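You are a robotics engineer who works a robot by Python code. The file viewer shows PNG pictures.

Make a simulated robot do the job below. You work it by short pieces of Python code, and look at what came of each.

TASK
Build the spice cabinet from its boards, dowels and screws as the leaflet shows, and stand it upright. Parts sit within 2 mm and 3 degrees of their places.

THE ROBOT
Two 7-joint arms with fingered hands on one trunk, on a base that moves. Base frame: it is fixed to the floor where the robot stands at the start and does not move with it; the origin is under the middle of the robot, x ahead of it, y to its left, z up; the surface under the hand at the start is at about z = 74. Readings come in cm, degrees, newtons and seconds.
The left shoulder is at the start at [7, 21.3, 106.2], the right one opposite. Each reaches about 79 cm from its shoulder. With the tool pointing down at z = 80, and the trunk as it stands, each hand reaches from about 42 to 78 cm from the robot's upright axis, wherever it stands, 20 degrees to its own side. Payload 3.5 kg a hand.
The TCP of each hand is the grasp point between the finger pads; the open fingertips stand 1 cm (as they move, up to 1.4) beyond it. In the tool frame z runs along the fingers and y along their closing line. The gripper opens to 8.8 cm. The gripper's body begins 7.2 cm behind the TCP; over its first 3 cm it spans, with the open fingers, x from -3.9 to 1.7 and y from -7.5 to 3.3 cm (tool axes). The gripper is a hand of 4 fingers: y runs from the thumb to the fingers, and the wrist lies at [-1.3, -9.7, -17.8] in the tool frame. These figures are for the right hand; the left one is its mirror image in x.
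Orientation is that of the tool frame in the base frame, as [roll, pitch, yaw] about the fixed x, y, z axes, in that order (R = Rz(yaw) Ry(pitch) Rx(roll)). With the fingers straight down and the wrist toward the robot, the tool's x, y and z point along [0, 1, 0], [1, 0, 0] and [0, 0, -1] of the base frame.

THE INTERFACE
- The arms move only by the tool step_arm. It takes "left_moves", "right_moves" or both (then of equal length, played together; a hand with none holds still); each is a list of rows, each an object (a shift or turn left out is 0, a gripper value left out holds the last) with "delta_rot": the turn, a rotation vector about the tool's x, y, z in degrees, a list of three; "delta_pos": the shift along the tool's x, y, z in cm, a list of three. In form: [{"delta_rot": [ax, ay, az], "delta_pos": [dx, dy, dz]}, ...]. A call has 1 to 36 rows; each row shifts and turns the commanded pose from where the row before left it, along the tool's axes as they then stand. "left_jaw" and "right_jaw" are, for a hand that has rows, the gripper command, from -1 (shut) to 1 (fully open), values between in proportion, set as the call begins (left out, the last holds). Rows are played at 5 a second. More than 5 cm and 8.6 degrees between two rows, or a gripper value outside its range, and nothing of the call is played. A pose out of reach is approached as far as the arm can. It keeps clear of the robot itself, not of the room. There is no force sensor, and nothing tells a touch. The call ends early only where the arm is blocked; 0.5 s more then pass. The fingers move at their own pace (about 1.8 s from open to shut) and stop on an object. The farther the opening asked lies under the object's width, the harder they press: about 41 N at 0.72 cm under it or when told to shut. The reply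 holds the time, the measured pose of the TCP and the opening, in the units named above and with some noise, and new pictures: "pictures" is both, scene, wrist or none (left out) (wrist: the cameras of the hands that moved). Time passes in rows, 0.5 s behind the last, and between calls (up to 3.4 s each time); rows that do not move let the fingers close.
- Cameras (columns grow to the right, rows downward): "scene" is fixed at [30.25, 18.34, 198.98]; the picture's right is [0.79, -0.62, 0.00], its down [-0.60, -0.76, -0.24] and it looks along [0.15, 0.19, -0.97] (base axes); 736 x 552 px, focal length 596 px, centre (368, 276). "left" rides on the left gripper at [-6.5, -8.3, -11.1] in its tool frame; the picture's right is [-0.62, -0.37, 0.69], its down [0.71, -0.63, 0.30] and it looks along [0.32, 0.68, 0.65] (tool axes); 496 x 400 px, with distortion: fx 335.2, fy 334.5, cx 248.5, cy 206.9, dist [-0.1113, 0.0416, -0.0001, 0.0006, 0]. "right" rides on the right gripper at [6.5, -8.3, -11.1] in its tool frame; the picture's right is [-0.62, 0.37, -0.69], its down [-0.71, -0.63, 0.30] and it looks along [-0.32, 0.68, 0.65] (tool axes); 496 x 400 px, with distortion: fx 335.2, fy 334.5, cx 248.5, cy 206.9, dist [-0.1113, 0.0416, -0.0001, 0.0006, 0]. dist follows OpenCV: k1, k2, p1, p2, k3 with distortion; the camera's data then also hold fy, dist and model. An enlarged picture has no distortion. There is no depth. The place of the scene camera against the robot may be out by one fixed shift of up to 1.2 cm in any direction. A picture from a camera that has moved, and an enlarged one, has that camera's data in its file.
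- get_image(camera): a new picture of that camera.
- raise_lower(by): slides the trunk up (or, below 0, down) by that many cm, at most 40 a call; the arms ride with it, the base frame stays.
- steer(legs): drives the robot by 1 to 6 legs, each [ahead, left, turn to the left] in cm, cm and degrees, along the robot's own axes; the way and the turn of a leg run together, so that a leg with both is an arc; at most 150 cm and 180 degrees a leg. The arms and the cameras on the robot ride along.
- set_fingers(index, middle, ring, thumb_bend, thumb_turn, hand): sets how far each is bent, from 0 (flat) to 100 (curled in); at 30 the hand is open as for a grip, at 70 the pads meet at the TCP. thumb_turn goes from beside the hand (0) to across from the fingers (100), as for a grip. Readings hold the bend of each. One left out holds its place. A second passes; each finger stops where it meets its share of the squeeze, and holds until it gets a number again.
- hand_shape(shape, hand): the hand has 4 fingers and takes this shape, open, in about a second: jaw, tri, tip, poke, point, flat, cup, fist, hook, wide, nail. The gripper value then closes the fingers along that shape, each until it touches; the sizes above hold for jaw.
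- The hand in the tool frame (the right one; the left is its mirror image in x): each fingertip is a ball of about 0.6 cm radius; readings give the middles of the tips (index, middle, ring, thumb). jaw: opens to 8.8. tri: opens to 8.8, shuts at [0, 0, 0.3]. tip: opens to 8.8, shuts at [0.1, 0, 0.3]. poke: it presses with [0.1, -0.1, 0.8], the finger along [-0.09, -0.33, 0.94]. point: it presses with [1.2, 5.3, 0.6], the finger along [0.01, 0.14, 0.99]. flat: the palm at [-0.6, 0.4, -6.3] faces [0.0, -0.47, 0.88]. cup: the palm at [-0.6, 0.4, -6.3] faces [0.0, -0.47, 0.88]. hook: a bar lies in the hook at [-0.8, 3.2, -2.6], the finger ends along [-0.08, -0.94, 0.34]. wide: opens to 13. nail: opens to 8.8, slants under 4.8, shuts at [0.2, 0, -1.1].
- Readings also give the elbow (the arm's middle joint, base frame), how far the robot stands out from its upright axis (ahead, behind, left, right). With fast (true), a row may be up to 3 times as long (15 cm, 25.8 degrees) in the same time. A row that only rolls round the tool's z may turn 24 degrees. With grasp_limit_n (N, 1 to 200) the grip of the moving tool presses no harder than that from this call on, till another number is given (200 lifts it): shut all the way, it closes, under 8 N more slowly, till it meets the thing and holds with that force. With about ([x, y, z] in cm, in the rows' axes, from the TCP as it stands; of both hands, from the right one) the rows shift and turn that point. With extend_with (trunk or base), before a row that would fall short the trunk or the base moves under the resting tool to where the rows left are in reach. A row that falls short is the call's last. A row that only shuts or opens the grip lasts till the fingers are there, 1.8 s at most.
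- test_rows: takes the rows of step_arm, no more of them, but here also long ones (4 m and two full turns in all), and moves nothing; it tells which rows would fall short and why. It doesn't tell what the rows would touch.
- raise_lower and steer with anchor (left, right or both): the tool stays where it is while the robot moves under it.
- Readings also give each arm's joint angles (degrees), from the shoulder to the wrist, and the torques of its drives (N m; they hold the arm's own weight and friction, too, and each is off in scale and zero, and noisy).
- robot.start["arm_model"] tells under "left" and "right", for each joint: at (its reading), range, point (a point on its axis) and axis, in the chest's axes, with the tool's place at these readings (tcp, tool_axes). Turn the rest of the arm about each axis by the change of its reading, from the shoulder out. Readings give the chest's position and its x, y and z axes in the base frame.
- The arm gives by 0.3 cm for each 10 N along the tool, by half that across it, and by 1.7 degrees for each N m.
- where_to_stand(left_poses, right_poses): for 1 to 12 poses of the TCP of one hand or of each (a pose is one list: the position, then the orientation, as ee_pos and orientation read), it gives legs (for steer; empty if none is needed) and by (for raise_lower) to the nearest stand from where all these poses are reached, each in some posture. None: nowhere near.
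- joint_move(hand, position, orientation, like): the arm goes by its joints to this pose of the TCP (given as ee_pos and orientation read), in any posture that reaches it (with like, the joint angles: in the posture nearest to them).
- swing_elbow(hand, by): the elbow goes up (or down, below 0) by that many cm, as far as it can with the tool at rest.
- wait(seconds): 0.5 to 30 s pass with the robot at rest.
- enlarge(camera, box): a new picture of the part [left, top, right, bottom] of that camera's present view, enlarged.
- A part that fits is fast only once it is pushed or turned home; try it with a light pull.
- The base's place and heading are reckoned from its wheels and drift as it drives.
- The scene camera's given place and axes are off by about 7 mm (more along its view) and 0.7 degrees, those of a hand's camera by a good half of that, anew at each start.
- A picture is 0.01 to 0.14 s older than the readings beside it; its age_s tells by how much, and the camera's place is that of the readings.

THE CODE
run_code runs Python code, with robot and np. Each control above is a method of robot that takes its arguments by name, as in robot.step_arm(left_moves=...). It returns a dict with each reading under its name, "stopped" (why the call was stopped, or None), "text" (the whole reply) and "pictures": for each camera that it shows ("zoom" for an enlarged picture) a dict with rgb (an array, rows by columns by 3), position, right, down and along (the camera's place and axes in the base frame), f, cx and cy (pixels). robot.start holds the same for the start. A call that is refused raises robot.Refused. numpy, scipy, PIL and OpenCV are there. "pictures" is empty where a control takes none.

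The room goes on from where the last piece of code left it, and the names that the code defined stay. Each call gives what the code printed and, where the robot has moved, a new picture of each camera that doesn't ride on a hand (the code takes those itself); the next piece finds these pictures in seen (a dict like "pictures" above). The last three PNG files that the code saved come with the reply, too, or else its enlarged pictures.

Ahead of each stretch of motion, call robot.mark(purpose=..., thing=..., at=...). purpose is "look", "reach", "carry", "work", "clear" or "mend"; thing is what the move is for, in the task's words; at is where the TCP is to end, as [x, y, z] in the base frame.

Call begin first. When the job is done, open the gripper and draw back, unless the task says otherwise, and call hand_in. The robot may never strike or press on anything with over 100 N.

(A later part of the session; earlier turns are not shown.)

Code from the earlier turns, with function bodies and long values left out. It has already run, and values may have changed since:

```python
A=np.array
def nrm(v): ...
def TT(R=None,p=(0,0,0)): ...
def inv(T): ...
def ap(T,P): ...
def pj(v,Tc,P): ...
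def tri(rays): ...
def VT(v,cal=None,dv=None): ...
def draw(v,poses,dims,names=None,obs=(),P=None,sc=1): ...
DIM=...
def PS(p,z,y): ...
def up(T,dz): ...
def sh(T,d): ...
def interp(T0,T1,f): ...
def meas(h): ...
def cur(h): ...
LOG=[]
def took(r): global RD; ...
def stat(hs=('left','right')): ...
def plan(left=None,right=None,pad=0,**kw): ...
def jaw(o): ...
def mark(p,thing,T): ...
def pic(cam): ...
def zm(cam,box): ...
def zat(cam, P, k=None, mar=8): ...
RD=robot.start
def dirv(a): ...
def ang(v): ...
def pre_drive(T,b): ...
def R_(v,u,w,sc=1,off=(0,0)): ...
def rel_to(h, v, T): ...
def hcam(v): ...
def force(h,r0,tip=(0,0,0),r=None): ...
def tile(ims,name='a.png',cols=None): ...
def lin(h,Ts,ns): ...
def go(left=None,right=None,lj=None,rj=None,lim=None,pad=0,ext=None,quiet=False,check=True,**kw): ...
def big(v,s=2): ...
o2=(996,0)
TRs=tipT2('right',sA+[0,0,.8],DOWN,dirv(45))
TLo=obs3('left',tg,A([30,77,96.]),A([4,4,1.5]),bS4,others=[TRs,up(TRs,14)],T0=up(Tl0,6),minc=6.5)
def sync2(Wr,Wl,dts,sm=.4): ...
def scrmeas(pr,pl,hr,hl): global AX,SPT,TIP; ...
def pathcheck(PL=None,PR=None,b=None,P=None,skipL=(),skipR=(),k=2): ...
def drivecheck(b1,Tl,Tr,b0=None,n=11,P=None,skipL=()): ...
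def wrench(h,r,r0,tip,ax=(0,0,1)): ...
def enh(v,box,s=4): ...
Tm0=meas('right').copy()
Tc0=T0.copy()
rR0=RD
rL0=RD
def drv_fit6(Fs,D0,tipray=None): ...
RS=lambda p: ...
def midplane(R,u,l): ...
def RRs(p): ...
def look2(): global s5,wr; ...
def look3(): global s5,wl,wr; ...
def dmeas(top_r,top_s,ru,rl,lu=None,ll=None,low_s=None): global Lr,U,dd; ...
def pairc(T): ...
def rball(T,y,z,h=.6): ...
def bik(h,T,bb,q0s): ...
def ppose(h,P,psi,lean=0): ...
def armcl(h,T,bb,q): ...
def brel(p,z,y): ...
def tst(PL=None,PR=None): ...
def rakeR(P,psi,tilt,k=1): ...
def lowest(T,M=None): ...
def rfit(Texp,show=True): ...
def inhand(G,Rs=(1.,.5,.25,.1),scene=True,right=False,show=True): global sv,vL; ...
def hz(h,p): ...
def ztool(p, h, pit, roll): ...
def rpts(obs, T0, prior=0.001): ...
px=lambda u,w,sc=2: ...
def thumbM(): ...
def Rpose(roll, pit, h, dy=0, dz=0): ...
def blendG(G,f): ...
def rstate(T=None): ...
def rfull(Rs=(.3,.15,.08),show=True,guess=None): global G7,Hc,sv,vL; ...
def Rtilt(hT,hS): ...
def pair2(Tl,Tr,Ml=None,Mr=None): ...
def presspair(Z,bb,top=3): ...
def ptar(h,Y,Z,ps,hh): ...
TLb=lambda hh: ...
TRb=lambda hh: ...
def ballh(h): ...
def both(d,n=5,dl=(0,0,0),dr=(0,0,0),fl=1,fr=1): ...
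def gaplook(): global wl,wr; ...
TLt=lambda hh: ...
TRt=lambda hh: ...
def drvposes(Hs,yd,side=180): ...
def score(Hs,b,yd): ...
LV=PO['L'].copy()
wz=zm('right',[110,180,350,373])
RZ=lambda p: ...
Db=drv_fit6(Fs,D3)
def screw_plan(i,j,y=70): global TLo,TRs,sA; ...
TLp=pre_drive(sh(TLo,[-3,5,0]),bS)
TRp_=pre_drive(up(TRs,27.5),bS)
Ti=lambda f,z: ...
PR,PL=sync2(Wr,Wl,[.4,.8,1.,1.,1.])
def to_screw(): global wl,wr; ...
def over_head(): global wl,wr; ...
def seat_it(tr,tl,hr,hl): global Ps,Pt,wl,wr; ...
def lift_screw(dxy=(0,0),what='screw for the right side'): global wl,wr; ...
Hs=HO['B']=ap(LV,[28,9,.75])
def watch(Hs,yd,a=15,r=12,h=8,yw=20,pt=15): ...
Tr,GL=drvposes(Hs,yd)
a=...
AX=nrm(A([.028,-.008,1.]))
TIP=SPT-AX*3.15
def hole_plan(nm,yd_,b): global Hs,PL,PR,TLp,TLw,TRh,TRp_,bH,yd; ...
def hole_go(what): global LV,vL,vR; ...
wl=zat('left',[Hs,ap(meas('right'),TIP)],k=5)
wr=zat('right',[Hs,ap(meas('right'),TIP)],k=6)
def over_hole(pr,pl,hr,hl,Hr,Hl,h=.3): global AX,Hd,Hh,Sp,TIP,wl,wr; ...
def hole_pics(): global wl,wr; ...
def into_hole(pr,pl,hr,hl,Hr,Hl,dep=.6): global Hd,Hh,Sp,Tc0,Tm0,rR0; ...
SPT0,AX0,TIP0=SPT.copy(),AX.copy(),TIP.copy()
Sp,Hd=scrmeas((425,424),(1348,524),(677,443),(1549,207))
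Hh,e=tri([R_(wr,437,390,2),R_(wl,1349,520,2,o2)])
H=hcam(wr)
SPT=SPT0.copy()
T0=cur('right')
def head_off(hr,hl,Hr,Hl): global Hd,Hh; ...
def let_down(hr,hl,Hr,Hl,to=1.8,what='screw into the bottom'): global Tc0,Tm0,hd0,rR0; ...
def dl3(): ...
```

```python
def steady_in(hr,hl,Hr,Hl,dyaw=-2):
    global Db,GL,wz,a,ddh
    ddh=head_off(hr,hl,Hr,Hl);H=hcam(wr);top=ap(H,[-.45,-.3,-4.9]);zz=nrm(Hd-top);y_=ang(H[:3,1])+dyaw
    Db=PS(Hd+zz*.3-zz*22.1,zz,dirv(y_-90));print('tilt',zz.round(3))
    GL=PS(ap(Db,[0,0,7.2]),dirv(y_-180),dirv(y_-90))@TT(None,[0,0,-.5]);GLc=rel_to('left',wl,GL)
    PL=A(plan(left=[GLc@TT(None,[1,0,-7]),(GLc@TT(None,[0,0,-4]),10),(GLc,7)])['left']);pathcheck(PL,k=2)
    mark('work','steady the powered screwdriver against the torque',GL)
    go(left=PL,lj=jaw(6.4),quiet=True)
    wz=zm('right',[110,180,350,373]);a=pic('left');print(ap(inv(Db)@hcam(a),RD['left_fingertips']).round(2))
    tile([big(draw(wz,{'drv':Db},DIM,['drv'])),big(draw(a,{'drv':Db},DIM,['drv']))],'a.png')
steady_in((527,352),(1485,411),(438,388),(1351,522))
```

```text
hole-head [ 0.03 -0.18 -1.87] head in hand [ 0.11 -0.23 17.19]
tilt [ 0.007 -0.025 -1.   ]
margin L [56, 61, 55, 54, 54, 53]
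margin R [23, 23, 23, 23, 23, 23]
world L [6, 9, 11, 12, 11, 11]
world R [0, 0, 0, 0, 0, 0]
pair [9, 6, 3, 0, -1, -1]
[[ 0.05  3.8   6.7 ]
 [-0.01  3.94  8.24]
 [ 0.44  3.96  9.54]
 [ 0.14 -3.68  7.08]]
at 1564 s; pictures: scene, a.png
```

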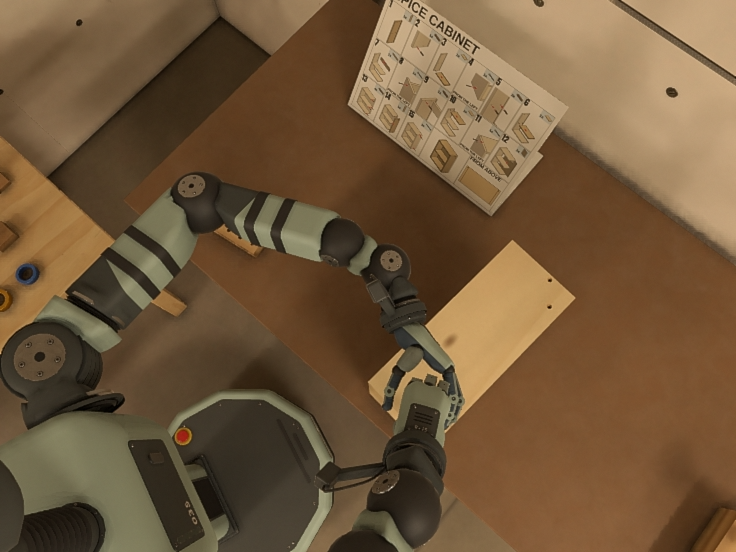

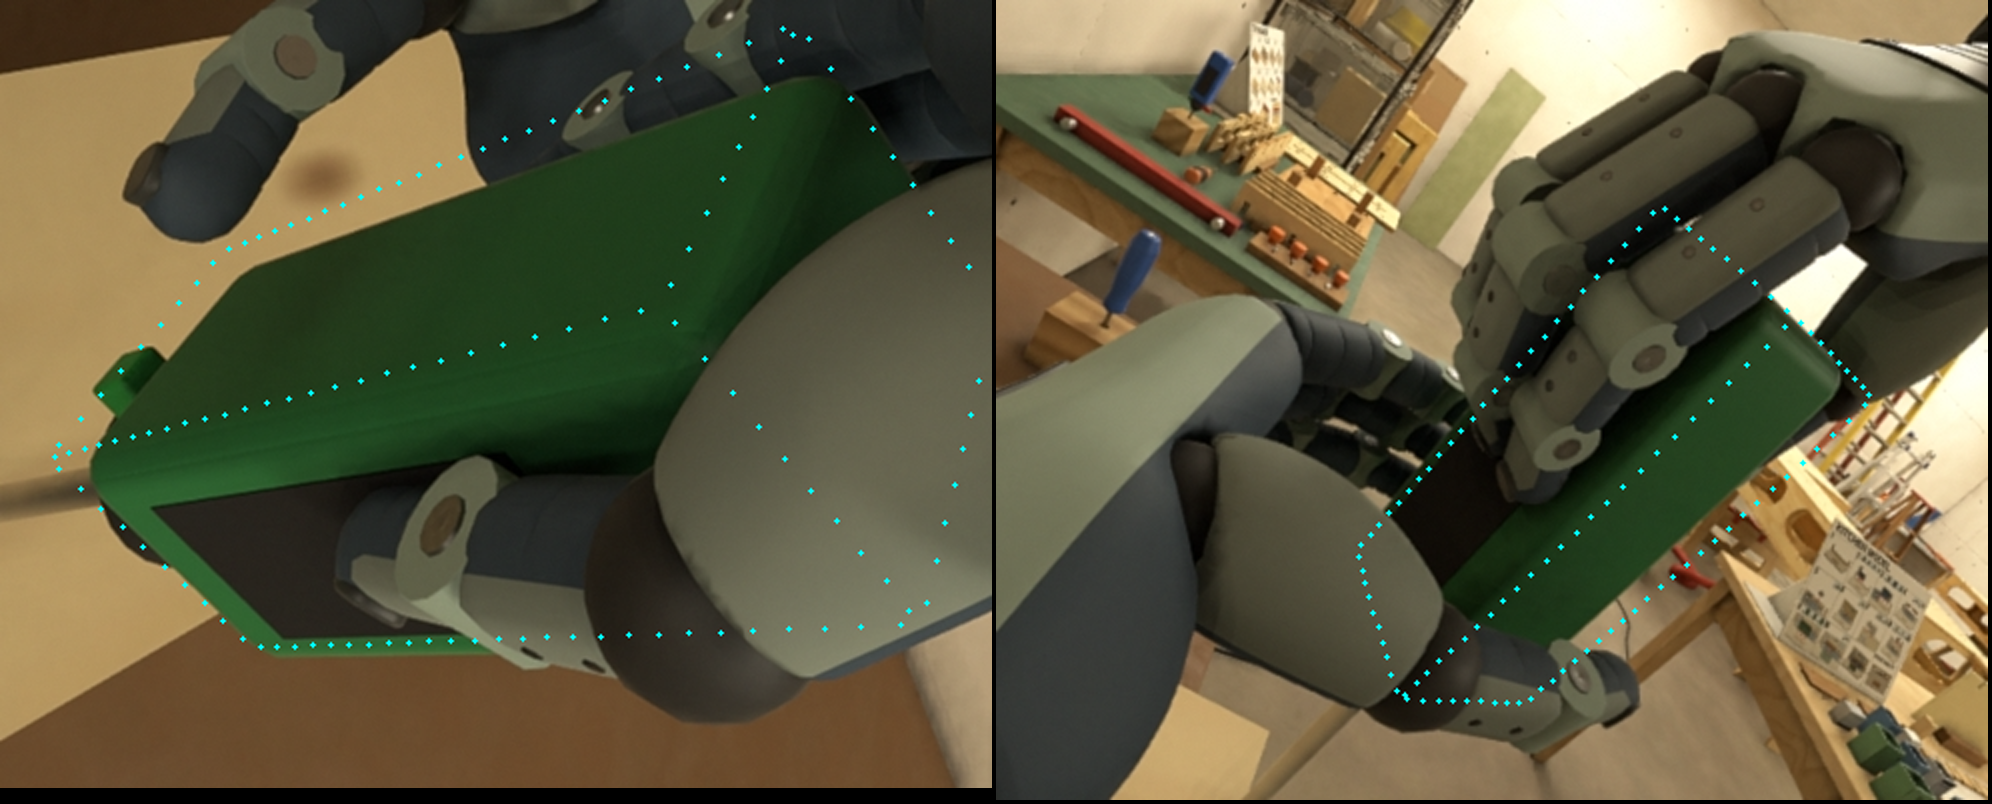

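```python
def steady_close(pr,pl):
    global Db,rL0,wr,a
    Fs=[R_(wz,*p,2) for p in pr]+[R_(a,*p,2,o2) for p in pl]
    Db=drv_fit6(Fs,Db,(Hd,nrm(Hd-VT(wr)[:3,3])) if False else None);print((inv(hcam(wz))@Db).round(2),'axis',Db[:3,2].round(3),'tip-hole',(ap(Db,[0,0,22.1])-Hh).round(2))
    tp=ap(inv(Db)@hcam(a),RD['left_fingertips']);dv=Db[:3,:3]@A([.15-tp[:,0].mean(),-(tp[:3,1].mean()+tp[3,1])/2,0]);print(dv.round(2))
    go(left=lin('left',[sh(cur('left'),dv)],[1]),lj=-1,lim=36,pad=7,quiet=True);rL0=RD
    print('right',wrench('right',RD,rR0,TIP)[:2],RD['right_fingertips'],RD['left_fingertips'])
    wr=zat('right',[Hs,Hs+[0,0,3]],k=6);a=pic('left');tile([big(wr),big(draw(a,{'drv':Db},DIM,['drv']))],'a.png')
steady_close(((270,263),(520,172),(790,79),(200,320),(110,420),(92,470),(150,545),(240,632),(290,656),(470,653),(850,103),(900,170)),((1600,612),(1720,500),(1830,397),(1815,340),(1775,305)))
```

```text
[ 0.21  0.44 -0.01  0.88 -1.61  2.35] [ 1.3  1.  -0.5  0.4  0.9 -1.1  0.9 -0.3  1.8  3.5  0.2  1.7 -1.  -0.5  0.9 -0.3 -0.7  0.2  0.4 -0.   0.2 -0.4  0.3]
[[-0.08 -1.    0.04 -0.82]
 [ 1.   -0.08 -0.02 -0.07]
 [ 0.03  0.04  1.   -4.56]
 [ 0.    0.    0.    1.  ]] axis [-0.024 -0.021 -0.999] tip-hole [-0.37 -0.06  1.59]
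[-0.   -0.23  0.  ]
right (array([ 0.2, -0.1, -0.6]), np.float64(-0.04)) [[0.44, 2.06, 0.36], [-1.02, 2.11, 0.29], [-2.39, 2.13, -0.07], [-0.13, -2.63, 0.19]] [[-0.61, 2.36, 0.27], [0.98, 2.41, 0.33], [2.28, 2.4, -0.03], [-0.18, -2.37, 0.22]]
at 1566 s; pictures: scene, a.png
```

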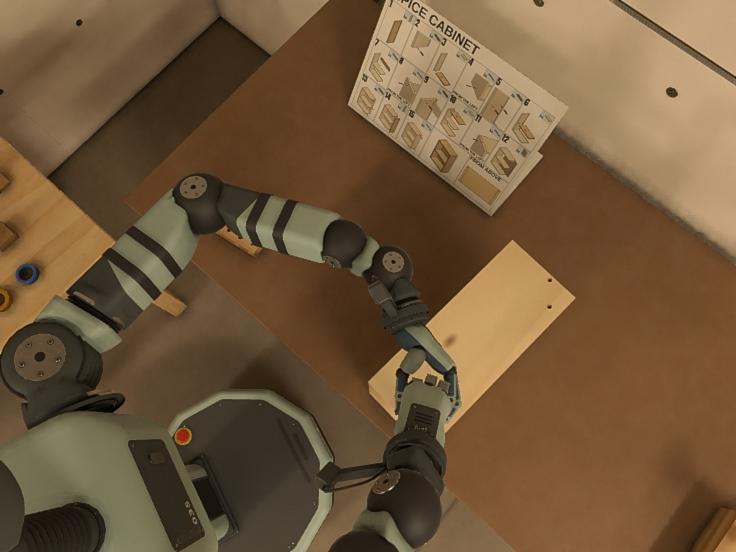

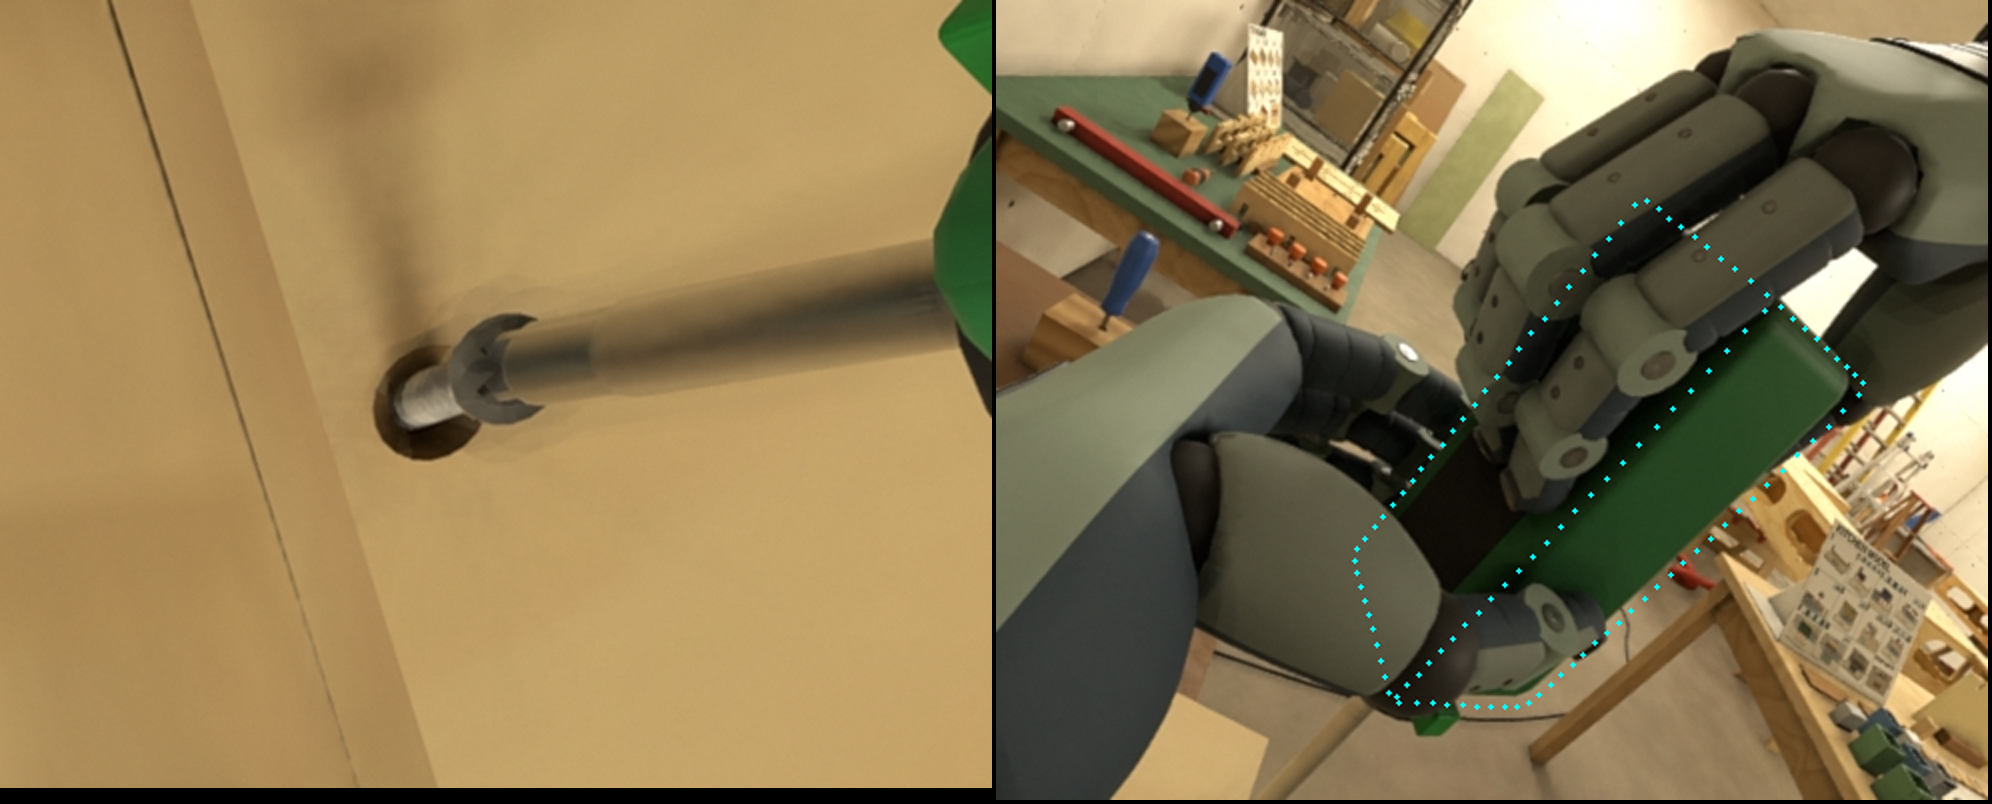

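```python
def press2(d,n,dxy=(0,0),pad=1):
    global wr
    W=lambda h:lin(h,[sh(cur(h),[dxy[0],dxy[1],-d*2/n]),sh(cur(h),[dxy[0],dxy[1],-d])],[2,n-2])
    go(left=W('left'),right=W('right'),pad=pad,quiet=True)
    print('t',RD['time_s'],'left F',force('left',rL0),'right',wrench('right',RD,rR0,TIP)[:2],'head est %.2f cmd %.2f'%(hd0-(Tm0[2,3]-meas('right')[2,3]),hd0-(Tc0[2,3]-cur('right')[2,3])),A(RD['right_fingertips'])[:,:2].tolist(),A(RD['left_fingertips'])[:,:2].tolist())
    wr=zat('right',[Hs,Hs+[0,0,3]],k=6);tile([big(wr)],'a.png')
mark('work','screw into the bottom',up(cur('right'),-1.9))
press2(1.6,12,(.09,-.14))
```

```text
t 1569.1 left F [ -2.1   1.2 -11. ] right (array([ -0.3,  -0.5, -10.5]), np.float64(-0.02)) head est 0.93 cmd 0.20 [[0.45, 2.04], [-1.02, 2.11], [-2.33, 2.22], [-0.29, -2.74]] [[-0.72, 2.3], [0.87, 2.41], [2.16, 2.35], [-0.16, -2.49]]
at 1570 s; pictures: scene, a.png
```

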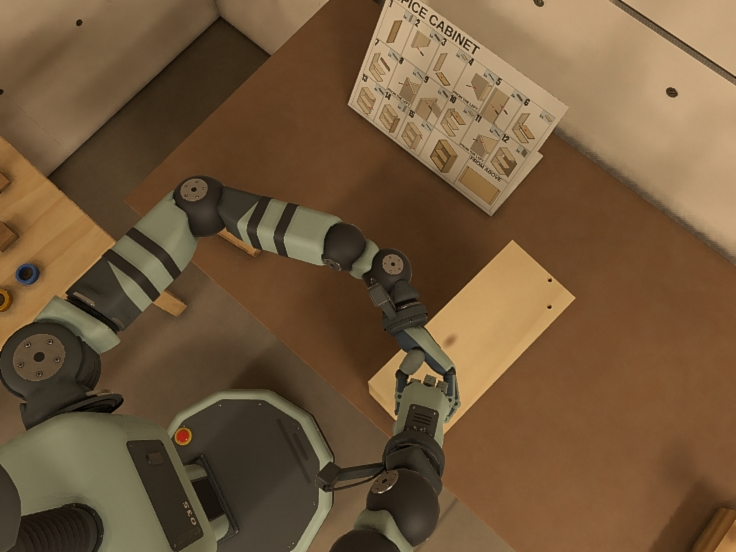

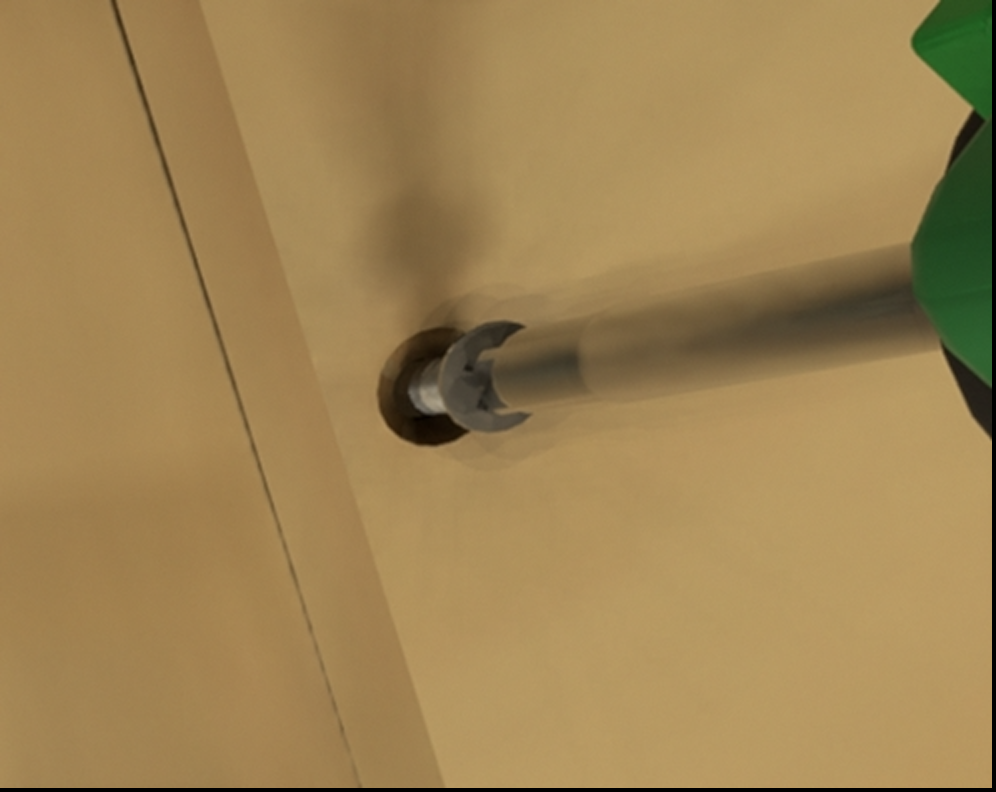

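```python
press2(1.45,12,pad=3)
w_a=wr;tile([big(wr),enh(wr,(320,280,560,480),4)],'a.png')
```

```text
t 1574.1 left F [ -3.1  -0.2 -16.4] right (array([ -0.2,  -0.2, -19. ]), np.float64(0.12)) head est -0.14 cmd -1.25 [[0.45, 2.04], [-1.02, 2.11], [-2.4, 2.15], [-0.29, -2.74]] [[-0.54, 2.33], [0.71, 2.42], [2.16, 2.35], [-0.16, -2.49]]
at 1575 s; pictures: scene, a.png
```

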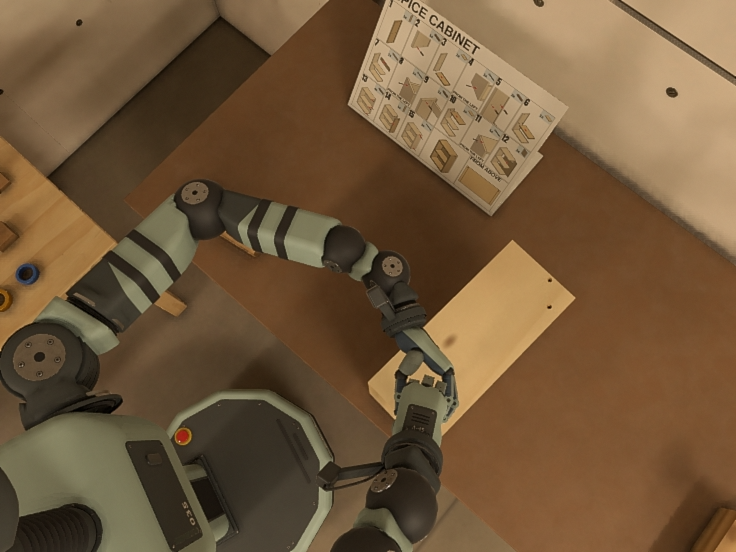

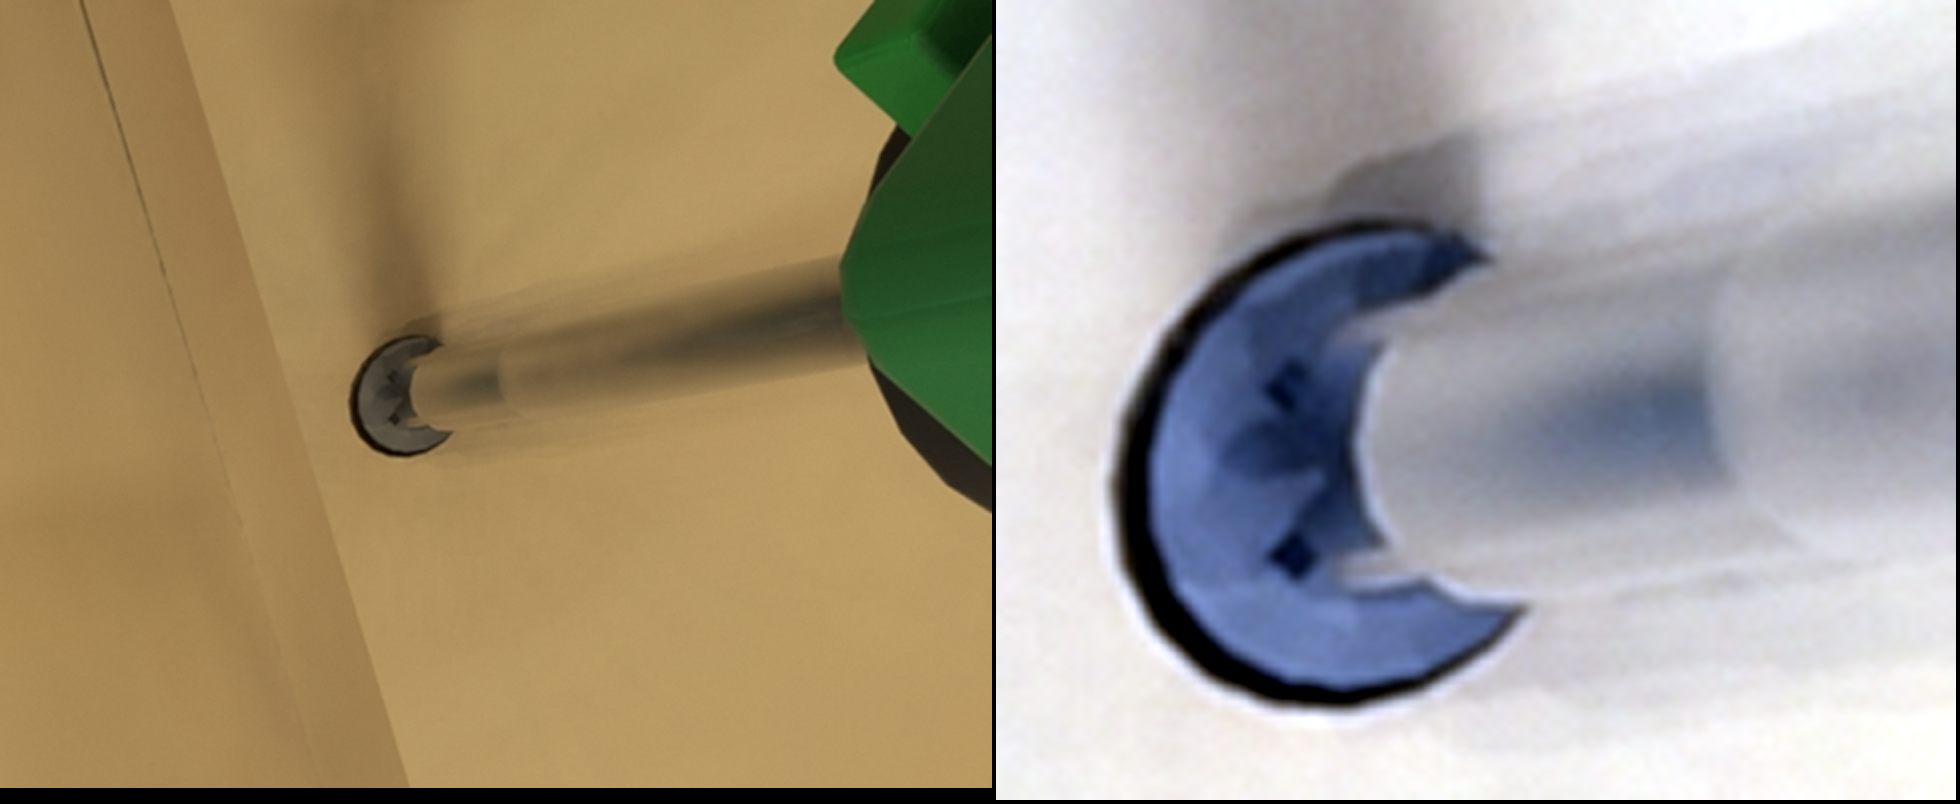

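```python
def still(box=(320,280,560,480)):
    w_a=wr;took(robot.wait(seconds=.5));w_b=zat('right',[Hs,Hs+[0,0,3]],k=6)
    print('left F',force('left',rL0),wrench('left',RD,rL0,[0,0,.5],(1,0,0))[:2],'right',wrench('right',RD,rR0,TIP)[:2])
    q=(pj(w_b,VT(w_b),A([Hs]))[0]*2).astype(int)//2*2;box=(q[0]-120,q[1]-100,q[0]+120,q[1]+100);q=(pj(w_a,VT(w_a),A([Hs]))[0]*2).astype(int)//2*2
    tile([enh(w_a,(q[0]-120,q[1]-100,q[0]+120,q[1]+100),4),enh(w_b,box,4)],'a.png')
still()
bS=screw_plan(-1.5,6)
```

```text
left F [ -3.5   1.3 -13.4] (array([  0.5,  -3.5, -13.3]), np.float64(1.35)) right (array([ -0.2,  -0.5, -16.4]), np.float64(0.12))
[43.11 72.09 78.1 ] [0, np.float64(37.39282571792715), 25, 120]
 q [138. -13.  63.  53.  48. -40. -47.] err 0.0 mar 10 elb [ 30.  38. 140.] wr [ 40.  63. 142.]
 q [119.  -5.  76.  71.  53. -10. -51.] err 0.0 mar 18 elb [ 37.  37. 134.] wr [ 40.  63. 128.]
 q [ 97.  -3.  80.  73.  52.  12. -61.] err 0.0 mar 20 elb [ 40.  37. 123.] wr [ 40.  63. 114.]
 q [104.  83.  74.  95.  10. -32. -20.] err 0.0 mar 49 elb [ -9.  89. 121.] wr [ 19.  98. 118.]
 q [ 54.  57.  71.  57. -44. -38. -14.] err 0.0 mar 40 elb [  1.  87. 109.] wr [19. 98. 90.]
clear 5.40248757117871 5.40248757117871 True
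at 1576 s; pictures: scene, a.png
```

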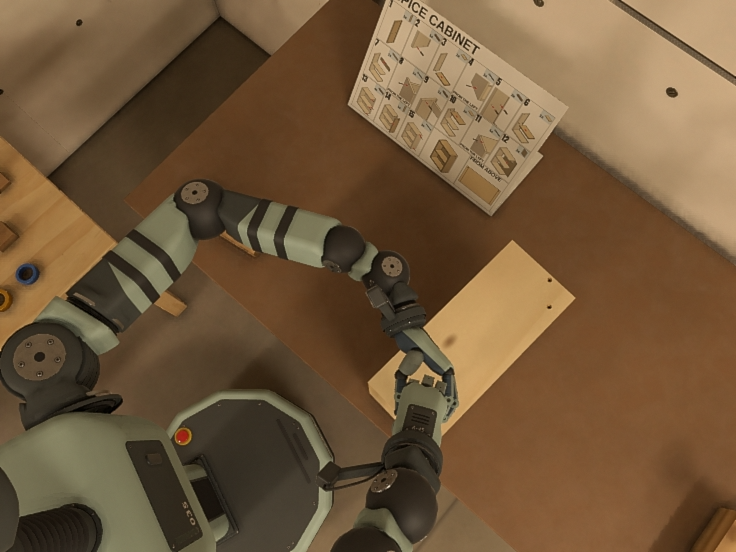

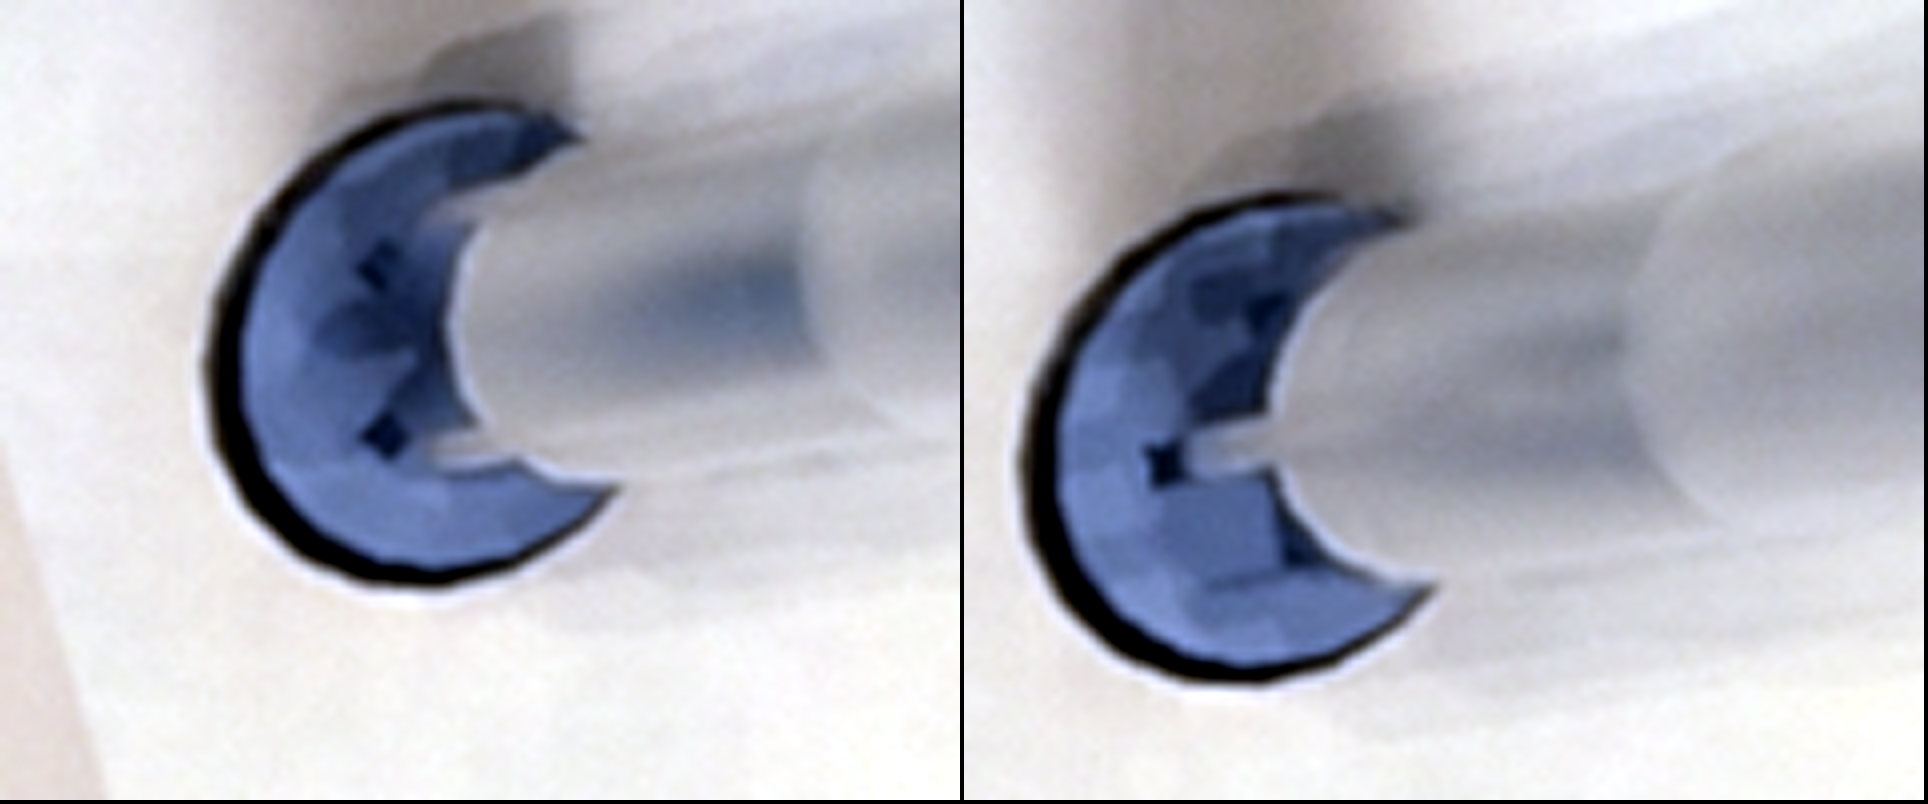

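```python
wr=zat('right',[Hs,Hs+[0,0,3]],k=6);still()
print(RD['right_fingertips'],RD['left_fingertips'])
```

```text
left F [ -3.3   0.3 -13.4] (array([ -2.4,  -1.4, -13.1]), np.float64(0.35)) right (array([ -0.7,  -0.2, -15.3]), np.float64(0.05))
[[0.45, 2.04, 0.29], [-1.02, 2.11, 0.29], [-2.43, 2.19, -0.08], [-0.31, -2.73, 0.14]] [[-0.54, 2.33, 0.34], [0.71, 2.42, 0.28], [2.16, 2.35, -0.05], [-0.23, -2.51, 0.3]]
at 1576 s; pictures: scene, a.png
```

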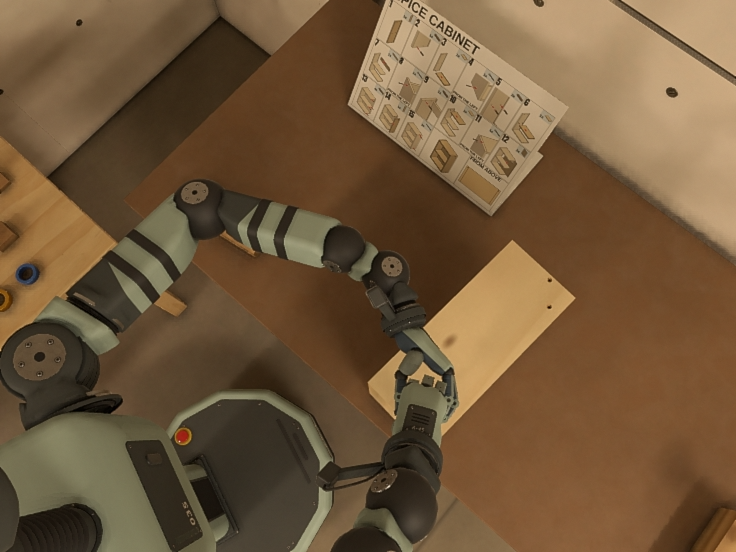

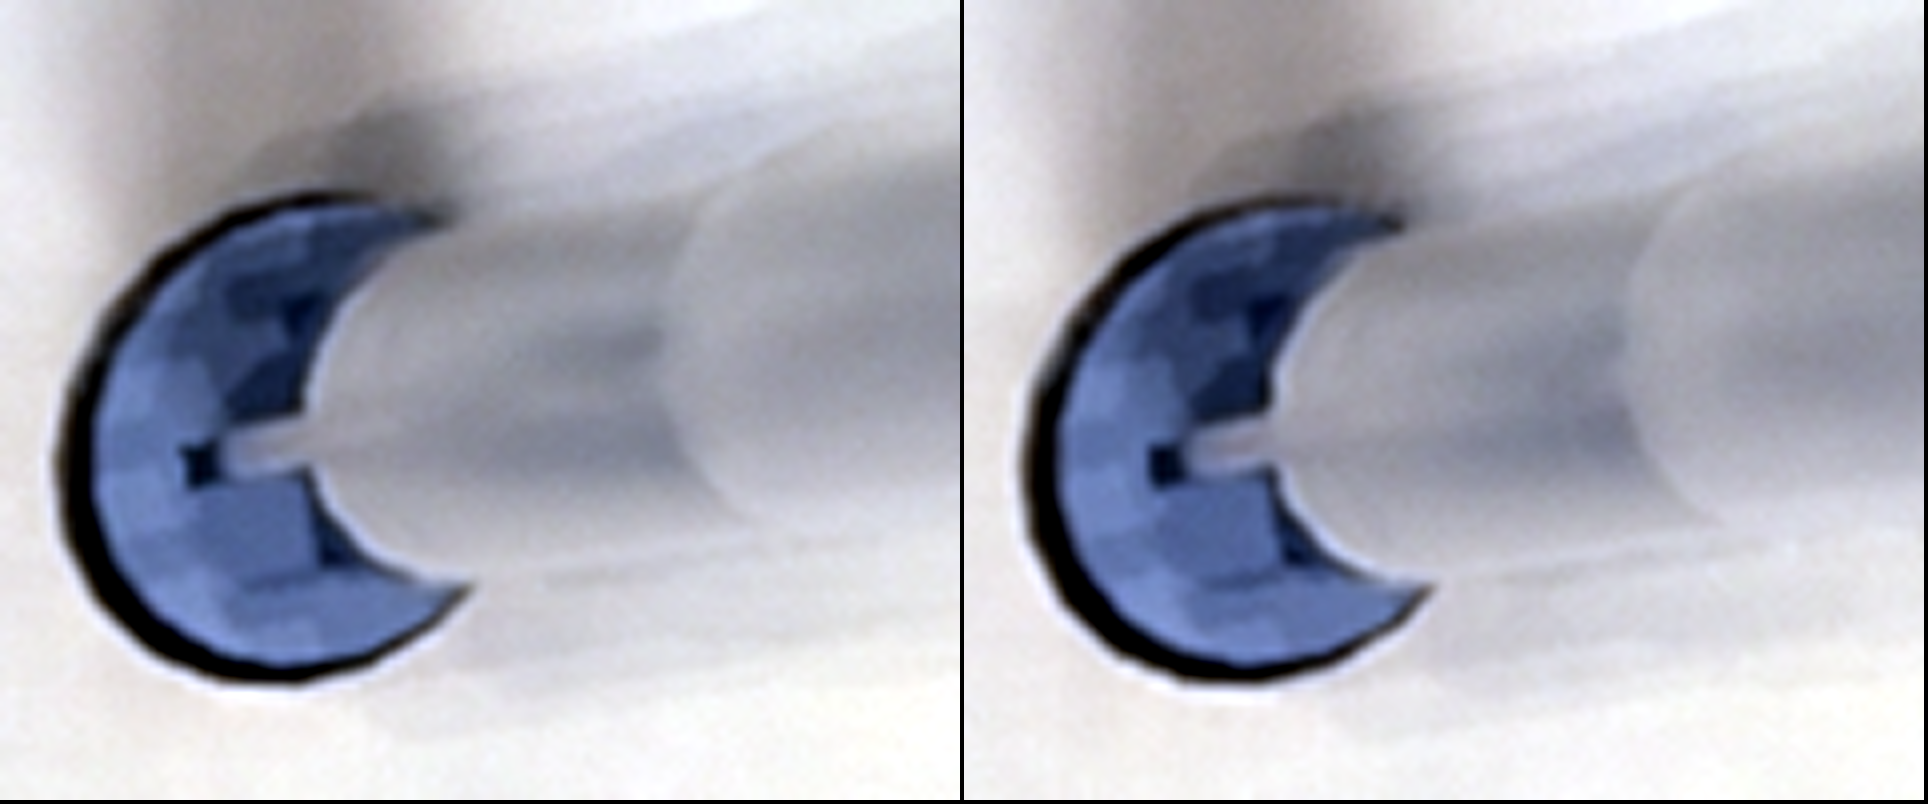

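```python
w_a=wr;press2(.3,3,pad=4)
def pair_(w_a,w_b):
    o_=[]
    for w in(w_a,w_b):
        q=(pj(w,VT(w),A([Hs]))[0]*2).astype(int)//2*2;o_.append(enh(w,(q[0]-120,q[1]-100,q[0]+120,q[1]+100),4))
    tile(o_,'a.png')
pair_(w_a,wr)
```

```text
t 1577.7 left F [ -3.7   0.1 -18.5] right (array([ -1.2,   0.1, -19. ]), np.float64(-0.02)) head est -0.41 cmd -1.55 [[0.45, 2.04], [-0.93, 2.05], [-2.27, 2.32], [-0.31, -2.73]] [[-0.54, 2.33], [0.71, 2.42], [2.16, 2.35], [-0.33, -2.51]]
at 1578 s; pictures: scene, a.png
```

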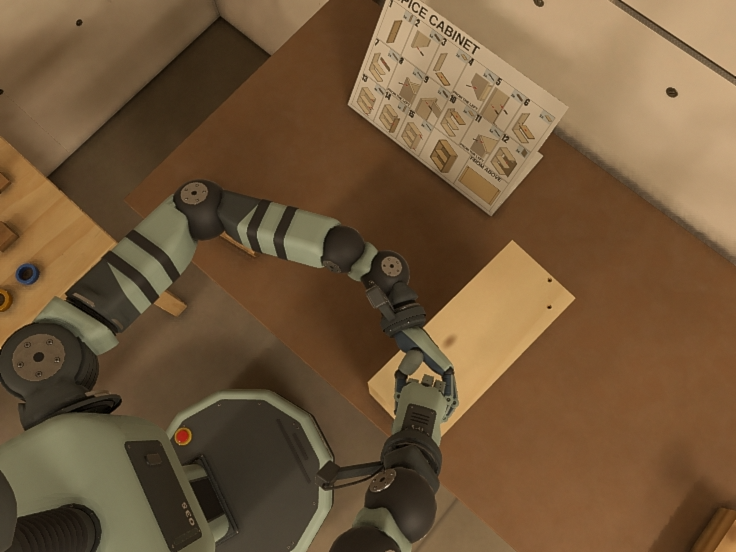

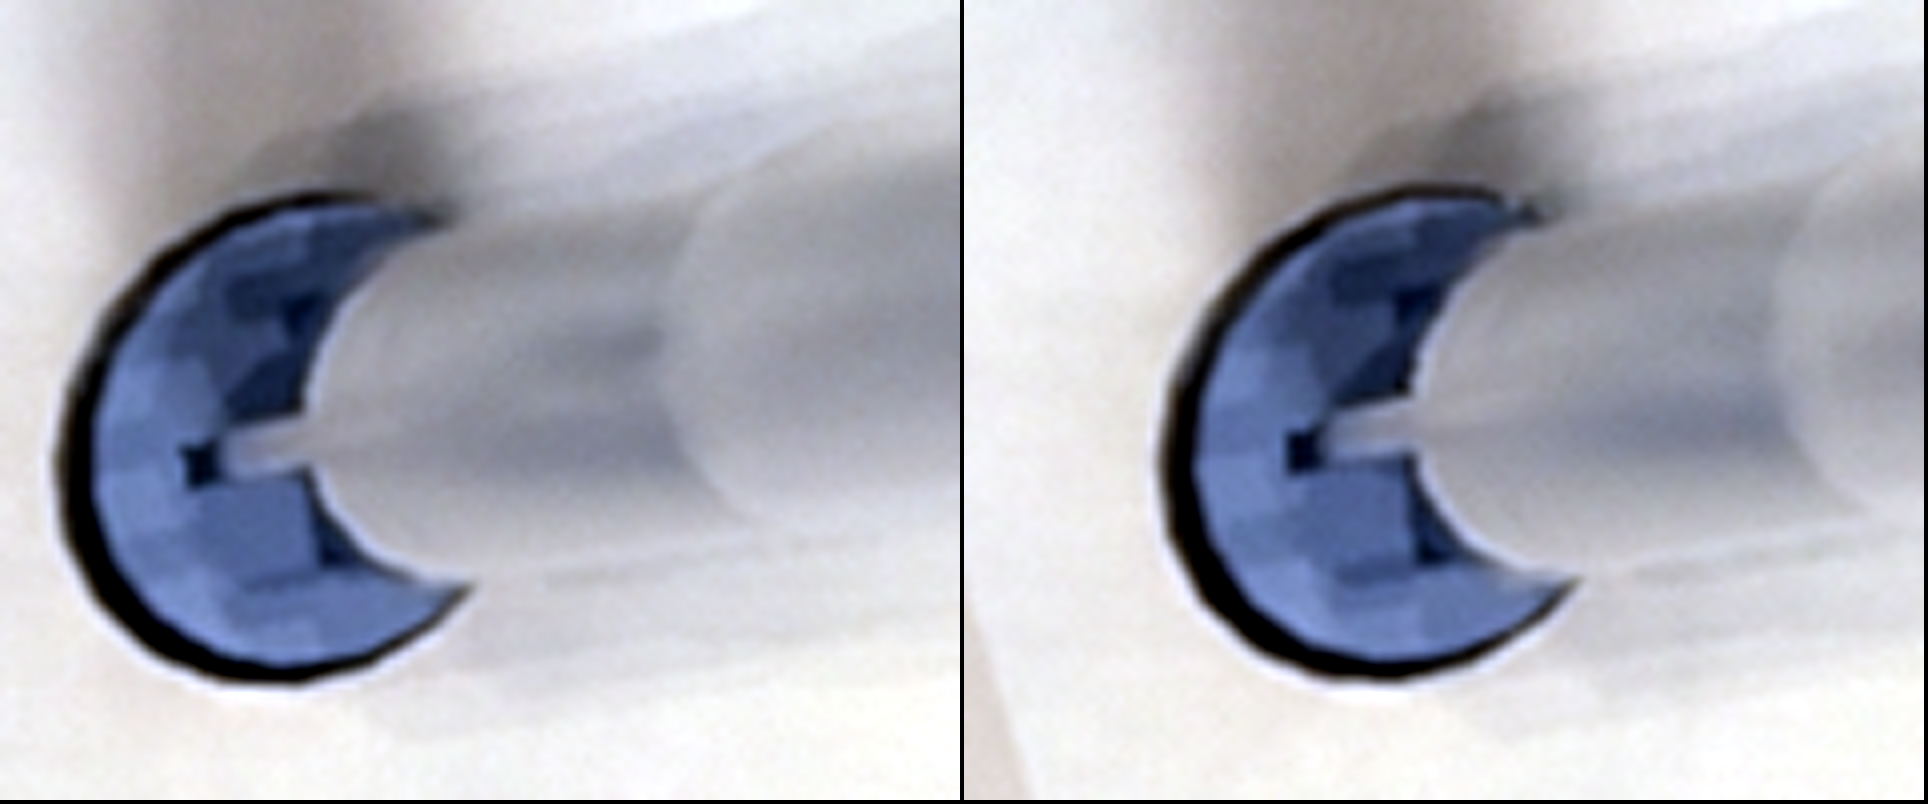

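```python
def lift_off(what):
    global wr
    mark('clear',what,up(cur('right'),4.2))
    go(left=lin('left',[up(cur('left'),1.5),up(cur('left'),4.0)],[2,3]),right=lin('right',[up(cur('right'),1.7),up(cur('right'),4.2)],[2,3]),quiet=True)
    wr=zat('right',[Hs,Hs+[0,0,2]],k=6);print(RD['right_fingertips'])
def back_plan(bS,hr=24,zl=110):
    global PR,PL,TLp,TRp_
    T0l=cur('left');T0r=cur('right')
    TLp=pre_drive(sh(TLo,[-2,4,0]),bS);TLp[2,3]=zl;TRp_=pre_drive(up(TRs,hr),bS);print(TLp[:3,3].round(1),ap(TRp_,TIP).round(1))
    drivecheck(bS,TLp,TRp_)
    Lb=T0l@TT(None,[0,0,-7]);Ru=up(T0r,1.5)
    Wl=[T0l,T0l@TT(None,[0,0,-3]),Lb,up(interp(Lb,TLp,.35),2),up(interp(Lb,TLp,.7),1.5),TLp]
    Wr=[T0r,T0r,Ru,up(interp(Ru,TRp_,.2),1),up(interp(Ru,TRp_,.6),1.5),TRp_]
    PR,PL=sync2(Wr,Wl,[.6,.4,.35,.7,.8,.8]);print(len(PR));pathcheck(PL,PR,k=2);tst(PL,PR)
lift_off('screw in the bottom')
w=zat('right',ap(LV,[26.5,1.5,0]),k=6);tile([big(wr),big(w)],'a.png')
back_plan(bS)
```

```text
[[0.64, 2.13, 0.31], [-1.02, 2.08, 0.3], [-2.31, 2.21, -0.01], [-0.08, -2.68, 0.15]]
[ 61.4  46.7 110. ] [ 53.1  25.9 102.9]
[[30 31 31 30 31 31 30 29 28 28 28]
 [ 8 13 18 22 25 23 22 22 22 22 22]
 [-2 -2 -1 -1 -1  0  0  0  0  0  0]]
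21
margin L [55, 54, 54, 53, 55, 58, 53, 52, 53, 56, 58]
margin R [23, 23, 23, 22, 22, 23, 25, 27, 27, 18, 14]
world L [12, 12, 12, 13, 13, 13, 15, 18, 23, 27, 30]
world R [0, 0, 0, 0, 1, 1, 1, 0, 4, 7, 8]
pair [-1, -1, 0, 2, 5, 8, 11, 14, 17, 18, 19]
every row is in reach
at 1579 s; pictures: scene, a.png
```

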